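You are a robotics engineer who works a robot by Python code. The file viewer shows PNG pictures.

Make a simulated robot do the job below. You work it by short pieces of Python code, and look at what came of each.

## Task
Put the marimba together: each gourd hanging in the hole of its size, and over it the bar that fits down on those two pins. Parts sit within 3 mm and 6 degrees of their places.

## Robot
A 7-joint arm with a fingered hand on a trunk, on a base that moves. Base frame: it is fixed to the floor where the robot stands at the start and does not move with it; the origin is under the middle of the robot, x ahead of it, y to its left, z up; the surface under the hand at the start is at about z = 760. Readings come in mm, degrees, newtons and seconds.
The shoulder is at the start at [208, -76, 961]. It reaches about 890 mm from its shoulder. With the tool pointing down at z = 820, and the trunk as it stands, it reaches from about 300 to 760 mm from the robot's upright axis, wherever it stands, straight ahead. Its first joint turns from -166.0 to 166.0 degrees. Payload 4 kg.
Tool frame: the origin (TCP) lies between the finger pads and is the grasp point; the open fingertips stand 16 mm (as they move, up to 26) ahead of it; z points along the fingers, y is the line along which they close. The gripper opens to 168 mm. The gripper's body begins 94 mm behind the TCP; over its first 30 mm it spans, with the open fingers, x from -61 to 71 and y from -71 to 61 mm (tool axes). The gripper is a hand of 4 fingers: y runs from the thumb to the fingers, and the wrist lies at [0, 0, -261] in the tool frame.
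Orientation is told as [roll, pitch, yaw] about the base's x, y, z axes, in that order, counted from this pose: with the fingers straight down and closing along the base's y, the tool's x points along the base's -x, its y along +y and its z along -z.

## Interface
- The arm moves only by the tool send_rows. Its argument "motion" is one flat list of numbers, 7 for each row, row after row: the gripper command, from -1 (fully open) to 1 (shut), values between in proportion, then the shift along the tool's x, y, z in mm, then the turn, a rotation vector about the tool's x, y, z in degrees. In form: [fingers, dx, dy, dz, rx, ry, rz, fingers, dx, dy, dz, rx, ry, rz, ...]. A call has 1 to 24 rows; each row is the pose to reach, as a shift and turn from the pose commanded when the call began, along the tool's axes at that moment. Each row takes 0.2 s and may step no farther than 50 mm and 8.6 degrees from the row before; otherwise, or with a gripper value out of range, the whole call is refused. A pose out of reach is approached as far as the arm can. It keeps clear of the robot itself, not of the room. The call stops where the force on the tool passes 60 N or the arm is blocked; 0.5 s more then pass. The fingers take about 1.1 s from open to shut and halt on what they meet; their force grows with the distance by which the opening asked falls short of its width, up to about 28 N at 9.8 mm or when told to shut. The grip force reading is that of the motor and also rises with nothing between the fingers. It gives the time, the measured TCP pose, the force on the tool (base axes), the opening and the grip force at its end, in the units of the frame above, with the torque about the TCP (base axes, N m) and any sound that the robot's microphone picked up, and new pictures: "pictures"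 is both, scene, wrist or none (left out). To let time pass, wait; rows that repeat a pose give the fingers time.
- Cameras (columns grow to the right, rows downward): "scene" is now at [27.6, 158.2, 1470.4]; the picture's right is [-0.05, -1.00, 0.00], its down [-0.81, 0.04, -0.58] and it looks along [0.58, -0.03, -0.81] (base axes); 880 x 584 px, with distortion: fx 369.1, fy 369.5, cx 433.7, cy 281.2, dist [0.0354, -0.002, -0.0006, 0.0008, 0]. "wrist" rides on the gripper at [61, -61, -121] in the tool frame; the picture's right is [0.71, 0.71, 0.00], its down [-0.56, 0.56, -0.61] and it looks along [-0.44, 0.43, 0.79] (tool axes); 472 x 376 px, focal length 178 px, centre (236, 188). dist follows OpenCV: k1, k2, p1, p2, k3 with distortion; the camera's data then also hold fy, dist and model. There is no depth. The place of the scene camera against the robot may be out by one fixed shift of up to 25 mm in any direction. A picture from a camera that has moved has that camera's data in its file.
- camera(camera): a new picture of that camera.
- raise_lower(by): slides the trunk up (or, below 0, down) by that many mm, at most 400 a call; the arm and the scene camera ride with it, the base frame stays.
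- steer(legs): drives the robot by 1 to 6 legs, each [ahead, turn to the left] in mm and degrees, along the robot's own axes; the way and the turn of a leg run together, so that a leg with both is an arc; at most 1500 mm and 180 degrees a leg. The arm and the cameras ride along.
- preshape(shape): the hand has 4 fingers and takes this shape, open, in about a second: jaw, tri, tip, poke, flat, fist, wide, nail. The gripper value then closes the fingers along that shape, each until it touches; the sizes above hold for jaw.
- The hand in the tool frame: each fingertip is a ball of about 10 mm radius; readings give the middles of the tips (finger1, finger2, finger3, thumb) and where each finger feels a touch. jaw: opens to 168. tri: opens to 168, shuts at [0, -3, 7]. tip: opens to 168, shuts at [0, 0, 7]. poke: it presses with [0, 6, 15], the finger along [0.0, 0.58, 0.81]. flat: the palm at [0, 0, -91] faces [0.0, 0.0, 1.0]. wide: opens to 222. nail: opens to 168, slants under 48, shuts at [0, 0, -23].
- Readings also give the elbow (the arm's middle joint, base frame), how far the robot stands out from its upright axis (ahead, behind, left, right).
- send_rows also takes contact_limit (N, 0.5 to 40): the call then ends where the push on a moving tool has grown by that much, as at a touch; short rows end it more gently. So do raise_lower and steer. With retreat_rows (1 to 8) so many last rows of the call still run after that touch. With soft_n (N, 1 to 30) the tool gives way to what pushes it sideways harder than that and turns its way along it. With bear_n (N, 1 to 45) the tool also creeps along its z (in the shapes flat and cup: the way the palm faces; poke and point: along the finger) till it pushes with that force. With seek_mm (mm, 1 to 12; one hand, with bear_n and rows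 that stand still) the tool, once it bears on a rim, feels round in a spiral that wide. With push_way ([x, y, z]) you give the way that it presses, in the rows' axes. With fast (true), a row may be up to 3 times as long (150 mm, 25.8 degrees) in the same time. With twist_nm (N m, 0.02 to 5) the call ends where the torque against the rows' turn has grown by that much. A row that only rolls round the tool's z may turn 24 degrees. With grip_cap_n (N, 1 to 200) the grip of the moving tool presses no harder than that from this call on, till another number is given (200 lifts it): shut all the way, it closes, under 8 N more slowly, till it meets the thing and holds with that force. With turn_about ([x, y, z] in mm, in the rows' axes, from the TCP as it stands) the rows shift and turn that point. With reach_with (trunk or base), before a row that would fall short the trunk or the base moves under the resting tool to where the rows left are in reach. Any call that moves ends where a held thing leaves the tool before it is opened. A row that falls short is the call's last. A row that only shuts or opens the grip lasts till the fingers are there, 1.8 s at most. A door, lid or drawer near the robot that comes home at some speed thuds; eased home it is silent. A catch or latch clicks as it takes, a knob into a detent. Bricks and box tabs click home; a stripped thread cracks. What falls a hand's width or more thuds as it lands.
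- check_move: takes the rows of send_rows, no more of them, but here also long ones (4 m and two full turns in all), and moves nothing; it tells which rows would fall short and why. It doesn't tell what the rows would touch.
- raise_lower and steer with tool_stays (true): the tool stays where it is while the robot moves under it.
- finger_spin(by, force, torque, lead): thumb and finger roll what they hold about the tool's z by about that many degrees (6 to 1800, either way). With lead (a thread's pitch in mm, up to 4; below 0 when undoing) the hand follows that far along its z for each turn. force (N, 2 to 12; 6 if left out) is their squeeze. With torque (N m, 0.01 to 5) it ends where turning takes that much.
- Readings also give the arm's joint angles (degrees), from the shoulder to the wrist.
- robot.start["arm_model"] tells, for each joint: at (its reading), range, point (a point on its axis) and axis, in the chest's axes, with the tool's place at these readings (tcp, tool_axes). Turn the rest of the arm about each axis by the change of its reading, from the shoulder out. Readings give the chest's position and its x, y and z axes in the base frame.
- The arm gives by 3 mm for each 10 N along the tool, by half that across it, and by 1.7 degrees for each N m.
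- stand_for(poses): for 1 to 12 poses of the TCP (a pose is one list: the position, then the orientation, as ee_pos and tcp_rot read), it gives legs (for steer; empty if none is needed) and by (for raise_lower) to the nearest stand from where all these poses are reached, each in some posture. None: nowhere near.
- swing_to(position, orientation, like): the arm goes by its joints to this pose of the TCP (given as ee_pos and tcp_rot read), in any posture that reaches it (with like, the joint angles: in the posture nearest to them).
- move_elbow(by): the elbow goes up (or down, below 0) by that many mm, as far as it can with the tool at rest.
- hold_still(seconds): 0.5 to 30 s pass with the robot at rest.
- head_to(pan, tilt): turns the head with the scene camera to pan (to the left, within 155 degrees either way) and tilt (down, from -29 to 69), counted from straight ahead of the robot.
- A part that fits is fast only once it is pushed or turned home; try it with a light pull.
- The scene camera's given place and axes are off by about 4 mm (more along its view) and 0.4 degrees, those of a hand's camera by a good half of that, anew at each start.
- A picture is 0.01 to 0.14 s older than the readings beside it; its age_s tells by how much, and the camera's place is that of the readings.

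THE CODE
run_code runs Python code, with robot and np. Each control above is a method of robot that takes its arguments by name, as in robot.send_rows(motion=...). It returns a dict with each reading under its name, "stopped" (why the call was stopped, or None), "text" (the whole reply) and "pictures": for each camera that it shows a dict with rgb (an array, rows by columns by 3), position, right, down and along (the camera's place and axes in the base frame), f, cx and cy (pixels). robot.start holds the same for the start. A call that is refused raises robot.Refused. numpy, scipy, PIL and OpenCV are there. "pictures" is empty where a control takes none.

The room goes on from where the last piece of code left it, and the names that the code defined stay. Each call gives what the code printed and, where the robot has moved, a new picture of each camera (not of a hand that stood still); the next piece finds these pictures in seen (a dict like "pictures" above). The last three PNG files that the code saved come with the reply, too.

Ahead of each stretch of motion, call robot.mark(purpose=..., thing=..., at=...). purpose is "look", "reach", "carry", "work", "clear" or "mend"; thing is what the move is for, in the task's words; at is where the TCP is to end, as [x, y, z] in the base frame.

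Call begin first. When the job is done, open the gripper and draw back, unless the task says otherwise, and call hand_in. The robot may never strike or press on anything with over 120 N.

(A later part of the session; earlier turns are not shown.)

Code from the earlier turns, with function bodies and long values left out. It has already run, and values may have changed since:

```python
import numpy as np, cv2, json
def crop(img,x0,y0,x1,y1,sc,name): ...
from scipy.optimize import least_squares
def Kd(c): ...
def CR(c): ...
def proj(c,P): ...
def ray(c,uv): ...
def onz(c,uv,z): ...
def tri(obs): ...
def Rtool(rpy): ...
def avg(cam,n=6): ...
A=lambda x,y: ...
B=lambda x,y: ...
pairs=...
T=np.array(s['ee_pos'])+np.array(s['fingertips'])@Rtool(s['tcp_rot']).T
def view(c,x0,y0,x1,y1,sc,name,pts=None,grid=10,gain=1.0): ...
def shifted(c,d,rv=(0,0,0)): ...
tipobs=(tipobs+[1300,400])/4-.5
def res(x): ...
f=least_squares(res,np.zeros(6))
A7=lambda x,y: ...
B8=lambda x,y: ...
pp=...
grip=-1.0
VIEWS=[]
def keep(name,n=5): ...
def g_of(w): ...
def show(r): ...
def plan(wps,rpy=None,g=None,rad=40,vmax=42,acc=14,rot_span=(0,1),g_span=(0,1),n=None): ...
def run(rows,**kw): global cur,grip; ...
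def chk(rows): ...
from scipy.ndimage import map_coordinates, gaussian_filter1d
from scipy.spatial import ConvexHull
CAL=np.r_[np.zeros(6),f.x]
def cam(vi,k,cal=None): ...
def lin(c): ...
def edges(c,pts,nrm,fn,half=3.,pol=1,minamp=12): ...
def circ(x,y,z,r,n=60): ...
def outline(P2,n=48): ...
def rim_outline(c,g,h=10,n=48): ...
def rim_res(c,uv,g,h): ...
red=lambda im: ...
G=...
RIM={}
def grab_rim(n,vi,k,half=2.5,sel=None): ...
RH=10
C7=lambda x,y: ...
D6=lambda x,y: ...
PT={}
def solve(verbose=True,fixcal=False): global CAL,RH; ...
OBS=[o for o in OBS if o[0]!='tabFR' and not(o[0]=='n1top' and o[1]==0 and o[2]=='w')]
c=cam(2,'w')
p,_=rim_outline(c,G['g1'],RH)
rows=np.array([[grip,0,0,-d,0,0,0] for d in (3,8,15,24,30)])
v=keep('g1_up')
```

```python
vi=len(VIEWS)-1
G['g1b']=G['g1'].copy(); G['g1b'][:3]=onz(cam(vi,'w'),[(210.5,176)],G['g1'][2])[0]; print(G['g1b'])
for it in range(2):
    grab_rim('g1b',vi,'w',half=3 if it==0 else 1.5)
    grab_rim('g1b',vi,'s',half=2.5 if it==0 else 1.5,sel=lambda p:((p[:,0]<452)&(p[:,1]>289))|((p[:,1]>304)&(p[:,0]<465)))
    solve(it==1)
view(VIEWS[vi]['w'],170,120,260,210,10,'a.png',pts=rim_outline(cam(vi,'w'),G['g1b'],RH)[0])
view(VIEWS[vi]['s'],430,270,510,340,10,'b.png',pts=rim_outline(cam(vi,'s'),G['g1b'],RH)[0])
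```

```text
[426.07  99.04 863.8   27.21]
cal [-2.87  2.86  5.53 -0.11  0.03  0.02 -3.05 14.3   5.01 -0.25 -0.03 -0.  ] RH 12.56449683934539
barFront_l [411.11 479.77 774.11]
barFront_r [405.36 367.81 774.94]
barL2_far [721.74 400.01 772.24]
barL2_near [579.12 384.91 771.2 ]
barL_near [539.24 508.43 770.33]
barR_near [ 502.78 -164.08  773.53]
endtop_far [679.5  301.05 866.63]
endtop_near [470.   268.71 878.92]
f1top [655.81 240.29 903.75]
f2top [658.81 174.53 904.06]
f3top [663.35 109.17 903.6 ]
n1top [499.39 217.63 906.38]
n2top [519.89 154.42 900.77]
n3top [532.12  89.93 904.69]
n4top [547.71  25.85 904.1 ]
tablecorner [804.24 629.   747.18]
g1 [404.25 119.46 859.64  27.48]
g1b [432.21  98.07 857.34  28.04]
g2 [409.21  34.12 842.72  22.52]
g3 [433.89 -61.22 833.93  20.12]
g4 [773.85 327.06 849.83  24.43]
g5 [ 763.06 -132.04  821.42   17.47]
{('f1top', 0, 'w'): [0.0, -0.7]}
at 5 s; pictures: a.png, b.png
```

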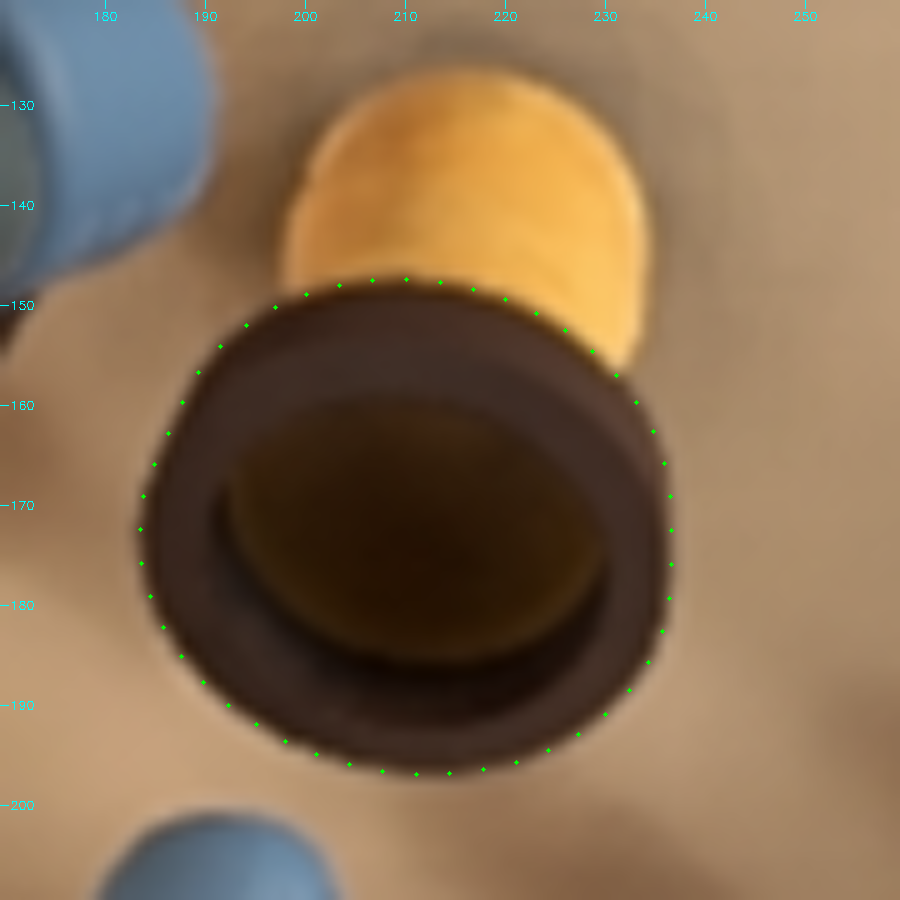

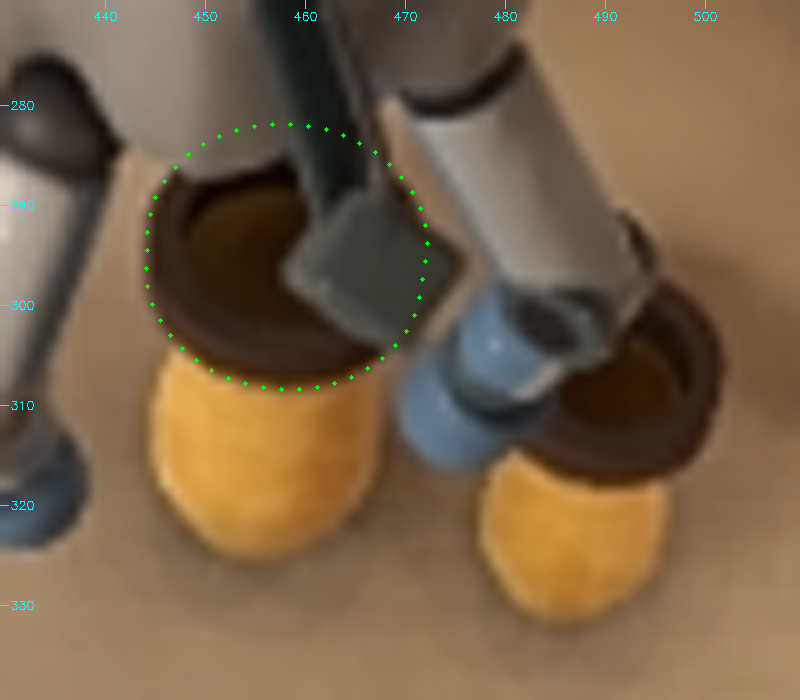

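```python
E6=lambda x,y:((x+.5)/6-.5+130,(y+.5)/6-.5+80)
def solve(verbose=True):
    global CAL,RH
    names=sorted({o[0] for o in OBS}); names=[n for n in names if sum(o[0]==n for o in OBS)>1]
    for n in names:
        if n not in PT: PT[n]=tri([(cam(o[1],o[2]),o[3]) for o in OBS if o[0]==n])[0]
    gn=sorted({k[0] for k in RIM})
    x0=np.r_[CAL,RH,np.concatenate([PT[n] for n in names]),np.concatenate([G[n] for n in gn])]
    def res(x,det=False):
        cal=x[:12]; cams={}
        def C(vi,k):
            if (vi,k) not in cams: cams[(vi,k)]=cam(vi,k,cal)
            return cams[(vi,k)]
        P={n:x[13+3*i:16+3*i] for i,n in enumerate(names)}; o0=13+3*len(names)
        GG={n:x[o0+4*i:o0+4*i+4] for i,n in enumerate(gn)}
        r=[];D={}
        for n,vi,k,uv,sg in OBS:
            if n in P: e=proj(C(vi,k),P[n])[0]-uv; r.append(e/sg); D[(n,vi,k)]=e
        for (n,vi,k),e in RIM.items():
            if len(e): q=rim_res(C(vi,k),e,GG[n],x[12]); r.append(q/1.2); D[('rim',n,vi,k)]=np.array([q.mean(),q.std()])
        r.append((proj(C(0,'s'),T)-tipobs).ravel()/2.)
        r+= [cal[:3]/3,cal[3:6]/.3,cal[6:9]/15,cal[9:12]/.4,[(x[12]-12)/2]]
        r.append(extra(P,GG,cal))
        if det: return D,P,GG
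        return np.concatenate(r)
    F=least_squares(res,x0,loss='soft_l1'); D,P,GG=res(F.x,True)
    CAL=F.x[:12].copy(); RH=F.x[12]; PT.update(P); G.update(GG)
    if verbose:
        print('cal',CAL,'RH',RH)
        for n in names: print(n,P[n])
        for n in gn: print(n,GG[n])
        print({k:np.round(e,1).tolist() for k,e in D.items() if np.abs(e).max()>.7})
def extra(P,GG,cal):
    r=[(GG['g1'][2]-GG['g1b'][2])/.2,(GG['g1'][3]-GG['g1b'][3])/.3,(GG['g5'][2]-(2*GG['g3'][2]-GG['g2'][2]))/1.5]
    zs=[P[n][2] for n in P if n[0] in 'nf' and n.endswith('top')]; r+=list((np.array(zs)-np.mean(zs))/.4)
    zs=[P[n][2] for n in P if n.startswith('bar')]; r+=list((np.array(zs)-np.mean(zs))/.7)
    return np.array(r)
OBS+=[('n3top',2,'w',E6(365,1228),.7),('n3top',3,'w',E6(387,1115),.7),('endbot_near',0,'s',A7(277,952),.7),('endbot_near',0,'w',B8(1100,482),.7),('endbot_near',1,'w',C7(1128,468),.7),('endbot_near',3,'w',E6(1120,575),.8)]
view(VIEWS[2]['w'],380,130,472,260,8,'a.png'); view(VIEWS[3]['w'],380,120,472,250,8,'b.png')
for it in range(2):
    grab_rim('g2',2,'w',half=3-1.5*it,sel=lambda p:(p[:,1]>162)&(p[:,0]>141))
    grab_rim('g2',3,'w',half=3-1.5*it,sel=lambda p:(p[:,1]>156)&(p[:,0]>153))
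    grab_rim('g3',2,'w',half=3-1.5*it,sel=lambda p:(p[:,0]<56)&(p[:,1]>125))
    grab_rim('g2',1,'w',half=3-1.5*it,sel=lambda p:(p[:,0]>191)|(p[:,1]<104))
    solve(it==1)
```

```text
cal [-2.99  3.94  6.09 -0.04  0.    0.05 -2.36 14.79  4.1  -0.31 -0.05  0.05] RH 12.539513522658407
barFront_l [411.9  480.04 772.9 ]
barFront_r [406.46 368.34 772.92]
barL2_far [721.05 399.74 772.87]
barL2_near [578.03 384.2  772.86]
barL_near [537.6  506.75 772.83]
barR_near [ 503.58 -163.97  772.92]
endbot_near [470.19 268.28 762.53]
endtop_far [679.98 301.44 866.04]
endtop_near [470.38 268.86 878.59]
f1top [657.38 241.01 902.26]
f2top [660.86 175.17 902.26]
f3top [664.93 109.59 902.26]
n1top [502.94 219.33 902.29]
n2top [518.77 154.55 902.23]
n3top [533.67  90.18 902.16]
n4top [549.45  25.93 902.27]
tablecorner [805.52 629.88 745.36]
g1 [404.54 119.8  860.    27.41]
g1b [430.65  98.85 860.    27.44]
g2 [409.09  34.62 844.02  22.36]
g3 [433.   -59.91 836.78  20.05]
g4 [774.89 327.64 848.74  24.42]
g5 [ 754.74 -127.65  829.53   17.18]
{('endbot_near', 0, 'w'): [1.1, 1.9]}
at 5 s; pictures: a.png, b.png
```

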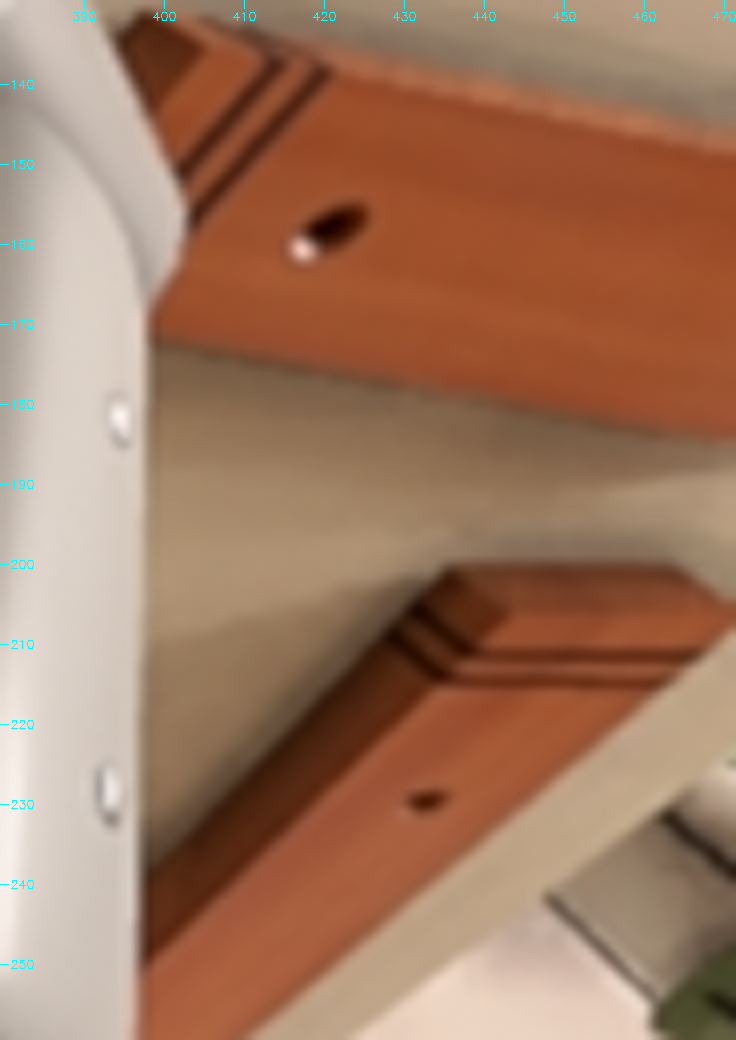

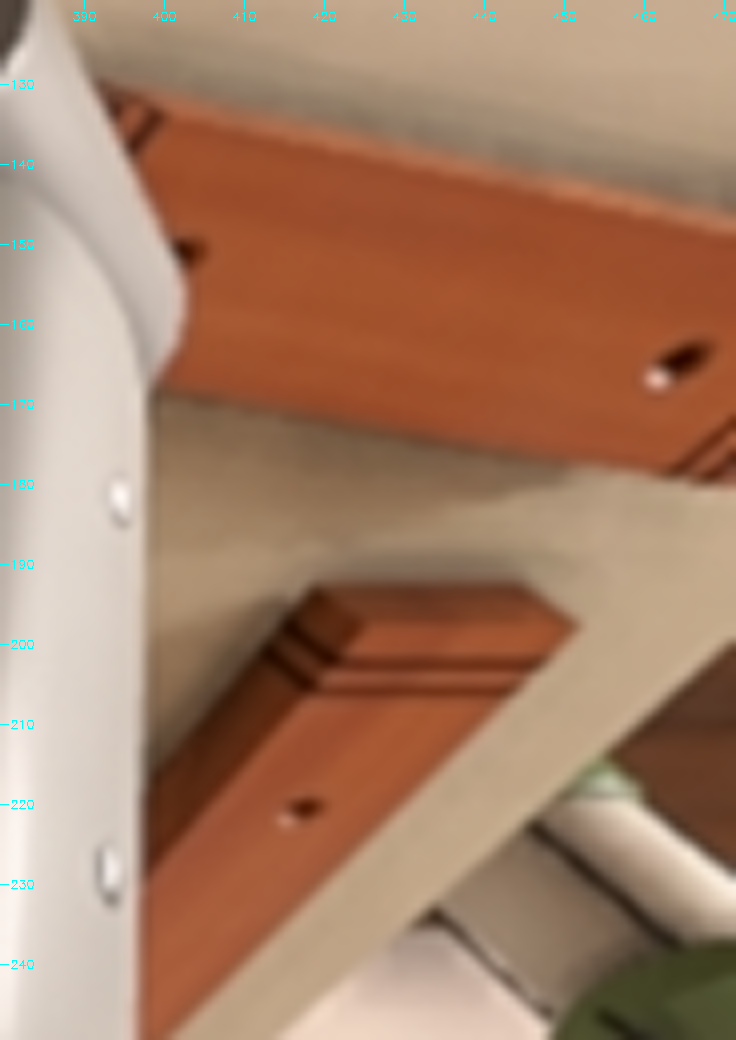

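```python
F8=lambda x,y,x0,y0:((x+.5)/8-.5+x0,(y+.5)/8-.5+y0)
OBS+=[('barFront_r',2,'w',F8(329,231,380,130),.7),('barL_near',2,'w',F8(422,802,380,130),.7),('barFront_l',3,'w',F8(678,363,380,120),.7),('barL_near',3,'w',F8(300,812,380,120),.7)]
OBS=[o for o in OBS if not(o[0]=='endbot_near' and o[1]==0 and o[2]=='w')]
solve()
g=G['g1b']
robot.mark(purpose='reach',thing='biggest gourd',at=[float(g[0]),float(g[1]),864])
rows=plan([[g[0],g[1],890]],rpy=[0,0,-58],acc=6,vmax=15); print(len(rows))
run(rows)
rows=plan([[g[0],g[1],g[2]+3]],rpy=[0,0,-58],acc=5,vmax=8)
run(rows,contact_limit=2.5); v=keep('g1_at2')
view(v['w'],130,80,340,290,6,'a.png',pts=rim_outline(cam(v,'w'),G['g1b'],RH)[0])
```

```text
cal [-2.93  3.76  6.13 -0.04  0.01  0.05 -2.54 14.88  4.57 -0.33 -0.03  0.05] RH 12.564351277889577
barFront_l [411.44 480.34 772.24]
barFront_r [406.69 368.65 772.27]
barL2_far [721.34 399.93 772.19]
barL2_near [578.2  384.4  772.18]
barL_near [537.89 506.97 772.11]
barR_near [ 503.69 -164.46  772.24]
endbot_near [470.2  268.78 762.27]
endtop_far [680.32 301.55 865.44]
endtop_near [470.37 268.91 878.26]
f1top [657.36 240.97 902.07]
f2top [660.83 175.09 902.08]
f3top [664.9  109.48 902.07]
n1top [502.86 219.31 902.1 ]
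n2top [518.68 154.47 902.05]
n3top [533.64  90.06 901.98]
n4top [549.39  25.77 902.09]
tablecorner [805.94 630.35 744.54]
g1 [404.43 119.7  859.72  27.44]
g1b [430.62  98.74 859.72  27.48]
g2 [408.98  34.45 843.78  22.39]
g3 [432.89 -60.14 836.6   20.06]
g4 [775.36 327.79 848.07  24.44]
g5 [ 754.66 -127.85  829.4    17.19]
{}
4
{'stopped': None, 'time_s': 6.5, 'ee_pos': [429.9, 99.2, 888.8], 'tcp_rot': [0.0, 0.3, -58.4], 'wrist_force': [0.5, 0.1, 0.3], 'ft_torque': [0.02, 0.02, 0.0], 'width': 92.3, 'gripper_force': 0.1}
   fingertips: [[55.5, 0.0, 6.6], [-0.7, 56.3, 5.5], [-55.0, -0.3, 7.0], [0.2, -56.0, 6.3]]
   joint angles: [33.1, -72.4, 3.8, 124.8, -0.3, 51.3, 8.0]
   elbow: [242.7, -56.7, 1298.9]
   joints allow a turn about the tool's z of: [170.0, -180.0]
   trunk travel left (down, up): [-525.0, 65.0]
   robot x, y, heading: [0.9, 0.1, 0.3]
{'stopped': None, 'time_s': 8.0, 'ee_pos': [430.5, 98.4, 861.6], 'tcp_rot': [0.0, 0.1, -57.9], 'wrist_force': [0.7, -0.4, -0.3], 'ft_torque': [-0.03, 0.01, -0.01], 'width': 92.3, 'gripper_force': 0.1}
   fingertips: [[55.5, 0.0, 6.6], [-0.7, 56.3, 5.5], [-55.0, -0.3, 7.0], [0.2, -56.0, 6.3]]
   joint angles: [33.1, -72.2, 7.2, 126.9, -0.2, 45.9, 7.2]
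   elbow: [252.3, -45.5, 1296.1]
   joints allow a turn about the tool's z of: [170.0, -180.0]
   trunk travel left (down, up): [-525.0, 65.0]
   robot x, y, heading: [0.9, 0.1, 0.3]
at 8 s; pictures: scene, wrist, a.png
```

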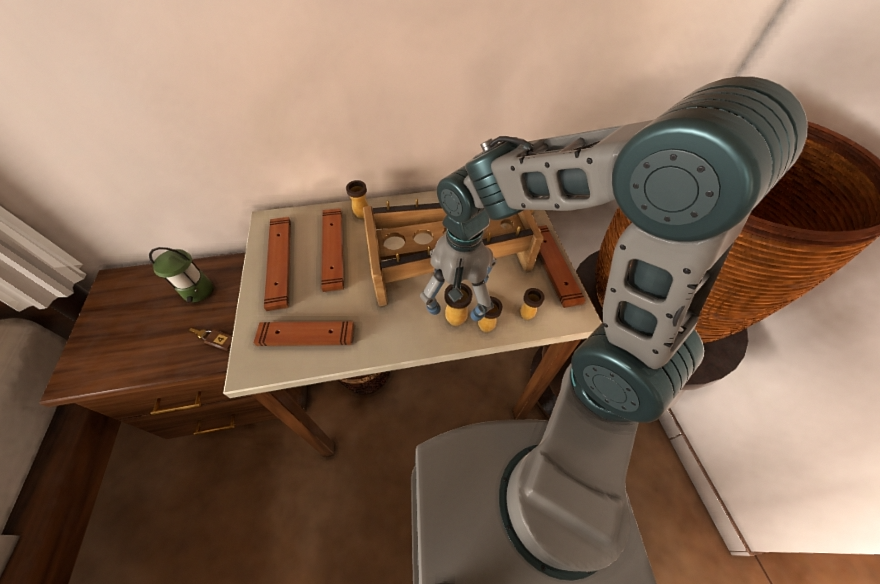

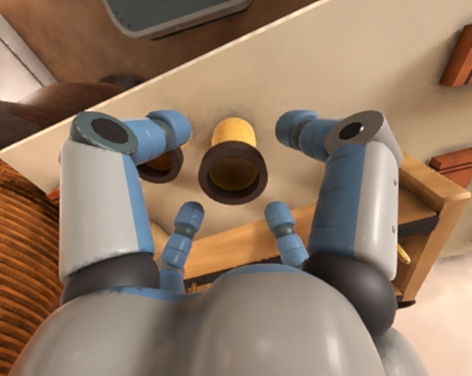

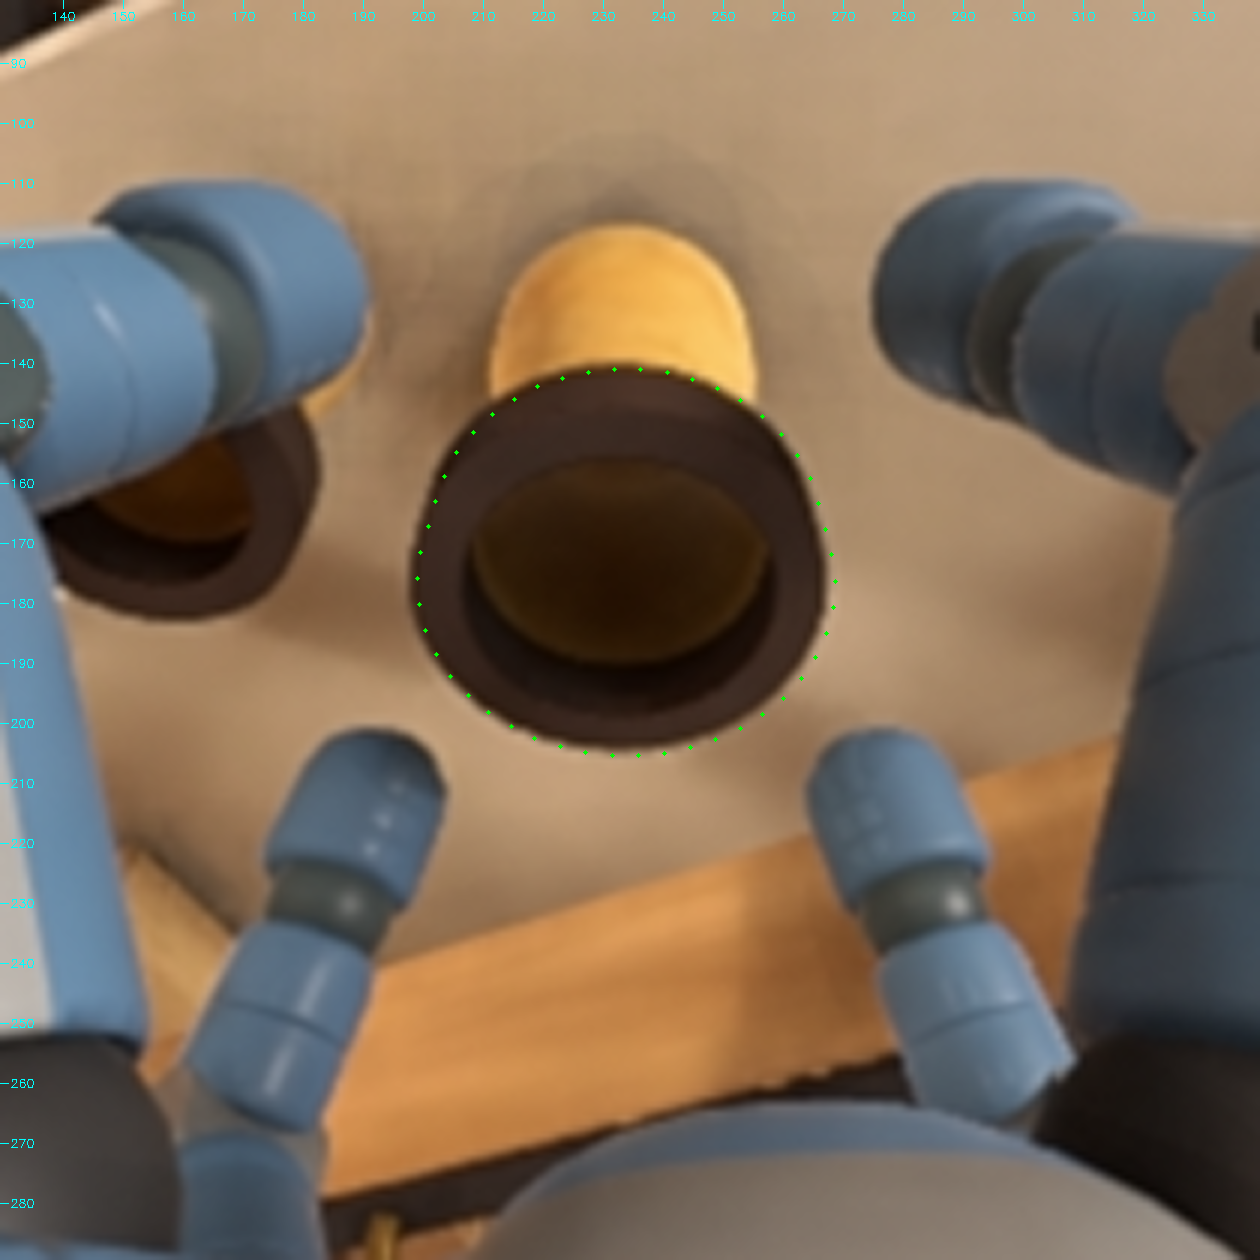

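```python
vi=len(VIEWS)-1
grab_rim('g1b',vi,'w',half=2); grab_rim('g2',vi,'w',half=2.5,sel=lambda p:(p[:,1]>170)|((p[:,0]>178)&(p[:,1]>151)))
solve(False); print(CAL,G)
r=run([[1,0,0,0,0,0,0]],grip_cap_n=7); v=keep('g1_grip')
view(v['w'],130,80,340,290,6,'a.png',pts=rim_outline(cam(v,'w'),G['g1b'],RH)[0])
view(v['s'],390,250,540,350,8,'b.png')
```

```text
[ 0.2   4.32  5.51 -0.21 -0.2   0.23 -5.2  15.05  6.45 -0.1  -0.1  -0.06] {'g1': array([403.34, 121.62, 860.79,  27.44]), 'g2': array([407.63,  36.19, 844.1 ,  22.29]), 'g3': array([431.07, -58.47, 837.37,  20.09]), 'g4': array([777.42, 329.82, 848.53,  24.64]), 'g5': array([ 752.73, -126.63,  830.63,   17.21]), 'g1b': array([428.97, 100.55, 860.8 ,  27.42])}
{'stopped': None, 'time_s': 10.2, 'ee_pos': [430.5, 98.4, 861.7], 'tcp_rot': [0.0, 0.1, -57.9], 'wrist_force': [0.5, -0.5, 0.7], 'ft_torque': [-0.04, -0.01, -0.01], 'width': 49.7, 'gripper_force': 6.9}
   mean force: [-0.05, -0.08, 0.35]
   fingertips: [[35.1, -0.5, 6.9], [0.2, 35.4, 7.0], [-34.0, 0.0, 6.7], [0.4, -32.7, 6.2]]
   touch: [[27.6, 1.0, 7.0], [-1.5, 28.1, 6.3], [-28.1, -0.5, 7.3], [1.4, -25.6, 5.3]]
   joint angles: [33.1, -72.3, 7.2, 126.9, -0.2, 45.8, 7.2]
   elbow: [252.3, -45.5, 1296.1]
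   joints allow a turn about the tool's z of: [170.0, -180.0]
   trunk travel left (down, up): [-525.0, 65.0]
   robot x, y, heading: [0.9, 0.1, 0.3]
at 10 s; pictures: scene, wrist, a.png, b.png
```

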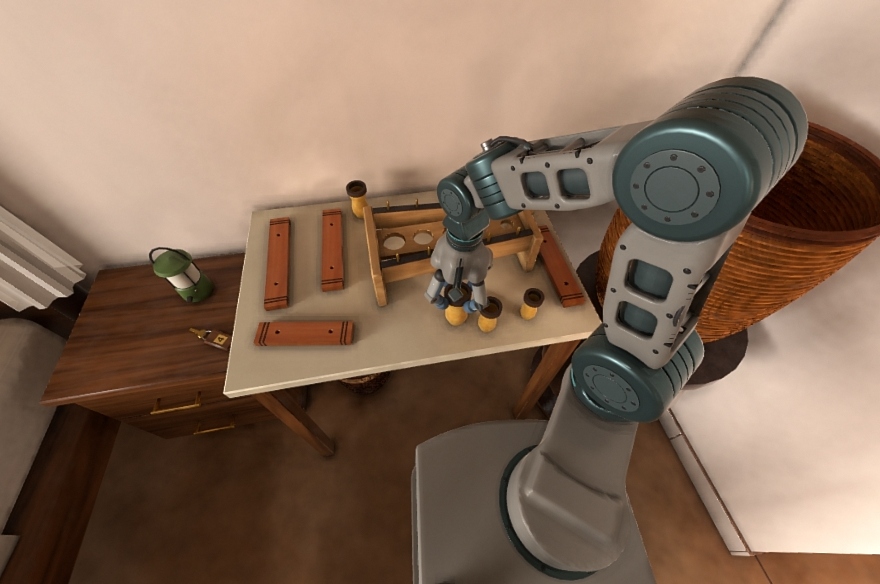

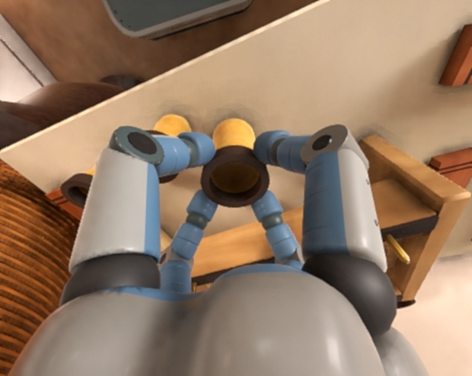

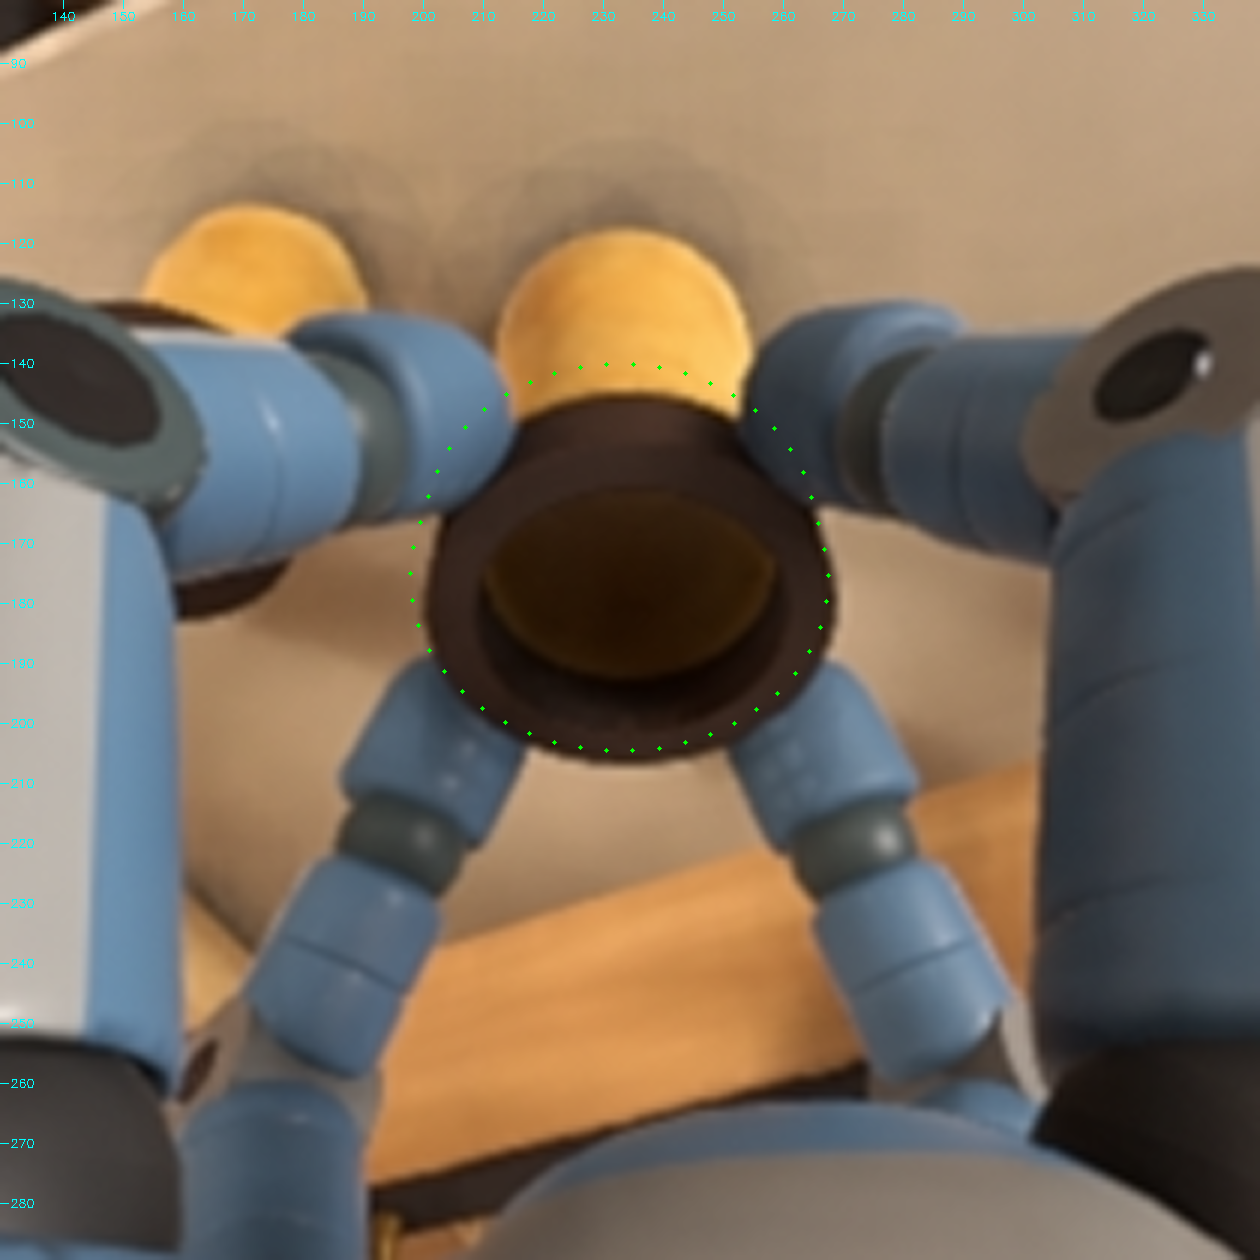

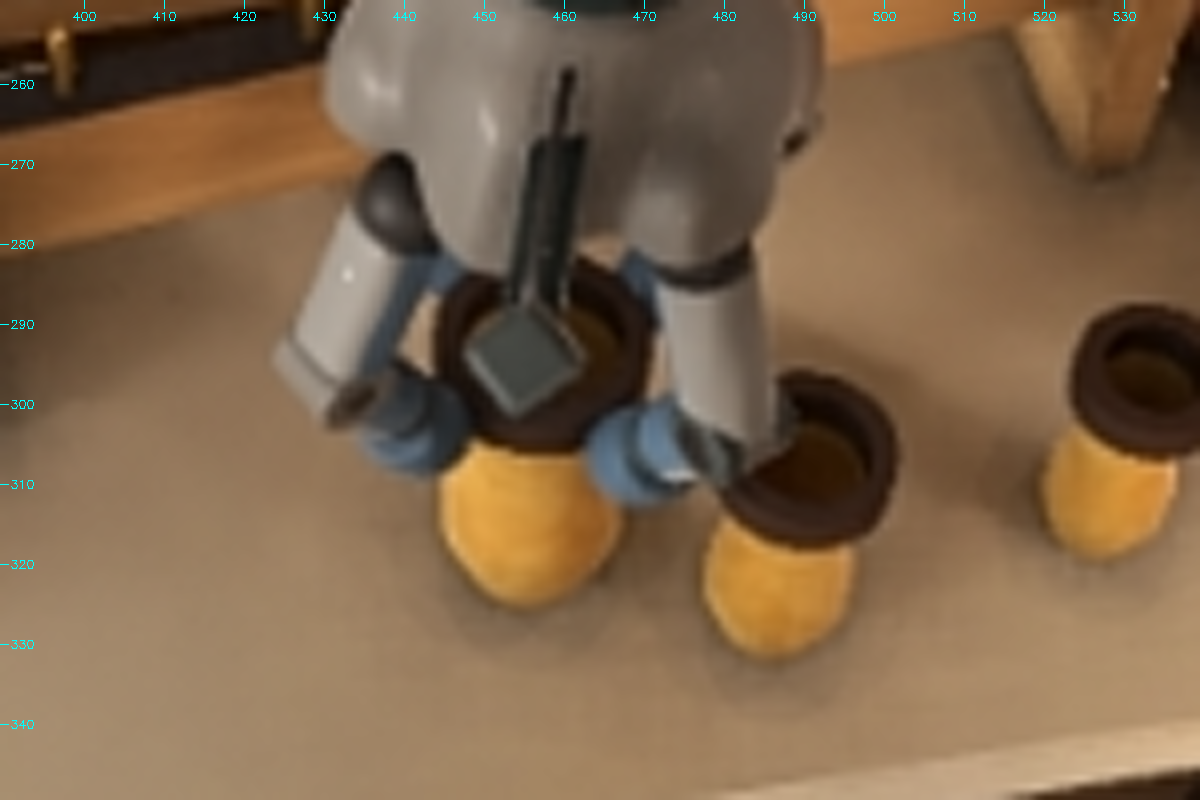

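```python
robot.mark(purpose='carry',thing='biggest gourd',at=[588,226,872])
rows=plan([[431,99,1035],[586,227,1030]],rpy=[0,0,-37],rad=55,rot_span=(.25,1),acc=10,vmax=36); print(len(rows)); chk(rows)
run(rows); v=keep('g1_over')
view(v['w'],130,40,340,270,6,'a.png')
view(v['s'],330,150,560,320,6,'b.png')
```

```text
13
every row is in reach
fingertips at the last pose, as now bent (base frame): [[558.0, 249.0, 1024.0], [607.0, 256.0, 1024.0], [613.0, 208.0, 1024.0], [566.0, 202.0, 1025.0]]
{'stopped': None, 'time_s': 13.2, 'ee_pos': [585.7, 228.9, 1032.0], 'tcp_rot': [-0.2, 0.0, -37.0], 'wrist_force': [0.3, -0.2, -1.8], 'ft_torque': [0.0, 0.01, 0.0], 'width': 50.5, 'gripper_force': 7.3}
   fingertips: [[35.1, -0.5, 6.9], [0.2, 35.4, 7.0], [-34.0, 0.0, 6.7], [0.4, -32.7, 6.2]]
   touch: [[28.4, 0.6, 6.5], [-0.6, 28.8, 5.8], [-27.8, -1.4, 6.9], [1.1, -25.4, 5.8]]
   joint angles: [7.9, -45.0, 28.4, 62.0, 13.7, 89.8, -29.6]
   elbow: [349.5, 71.5, 1258.3]
   joints allow a turn about the tool's z of: [250.0, -190.0]
   trunk travel left (down, up): [-525.0, 65.0]
   robot x, y, heading: [0.9, 0.1, 0.3]
at 13 s; pictures: scene, wrist, a.png, b.png
```

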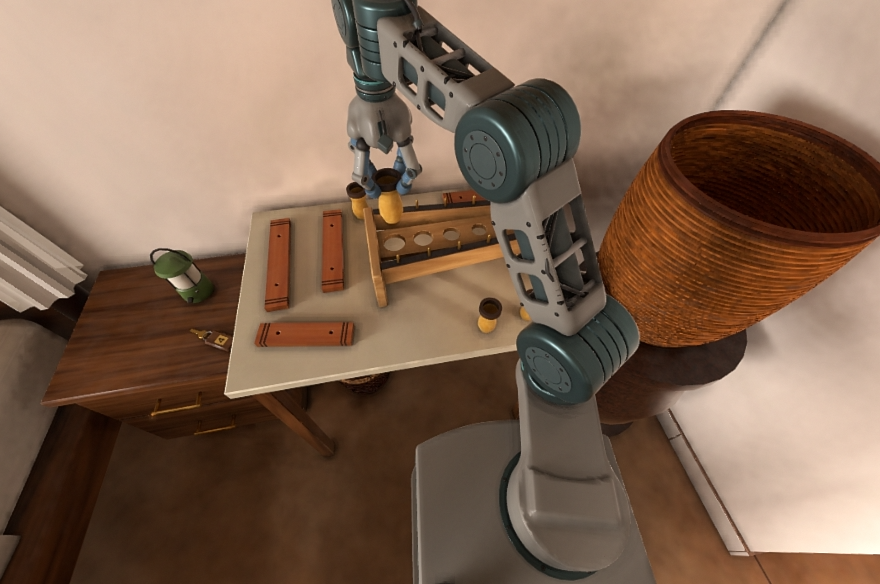

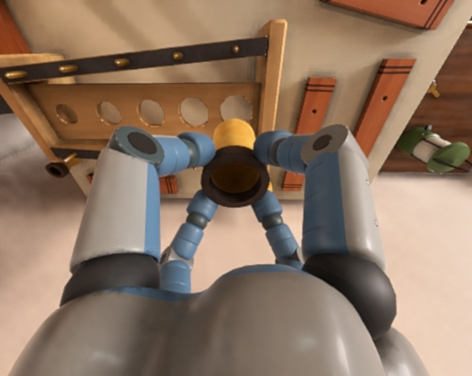

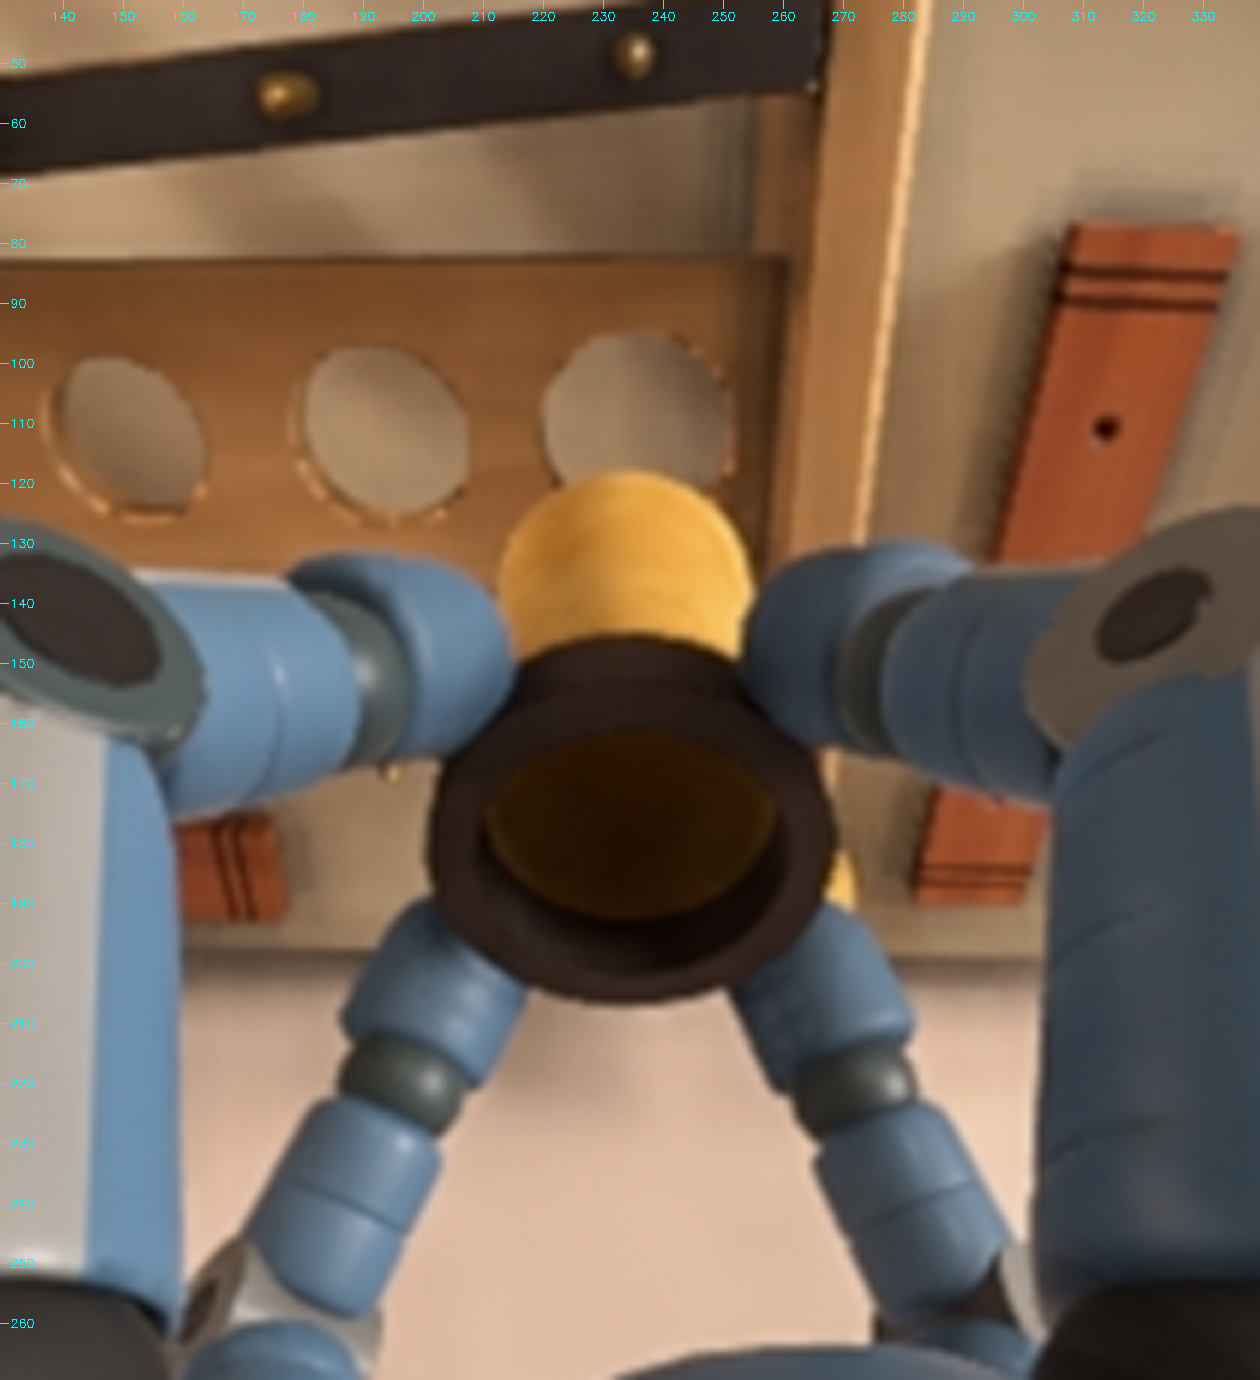

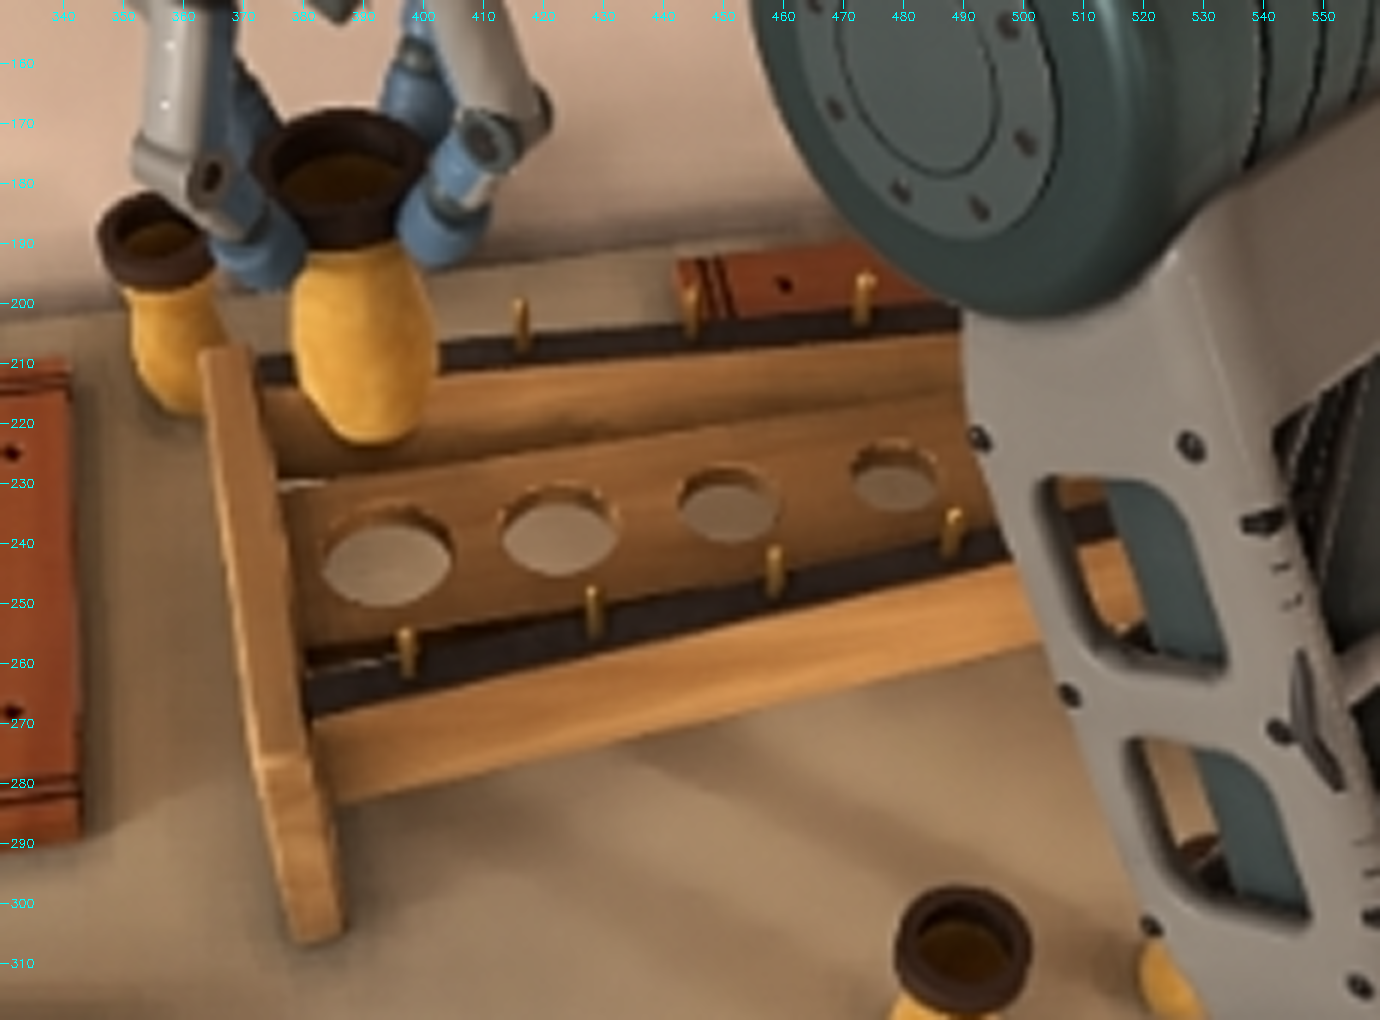

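```python
v=VIEWS[-1]
view(v['w'],0,30,150,200,8,'a.png',gain=1.3)
view(v['w'],150,0,300,130,9,'b.png',gain=1.3)
print([ (i,x['name']) for i,x in enumerate(VIEWS)], v['s']['position'],v['s']['along'],VIEWS[0]['s']['position'],VIEWS[0]['s']['along'])
```

```text
[(0, 'start'), (1, 'g1_hi'), (2, 'g1_at'), (3, 'g1_up'), (4, 'g1_at2'), (5, 'g1_grip'), (6, 'g1_over')] [  27.6  158.6 1474.1] [ 0.58 -0.03 -0.81] [  27.6  158.2 1470.4] [ 0.58 -0.03 -0.81]
at 13 s; pictures: a.png, b.png
```

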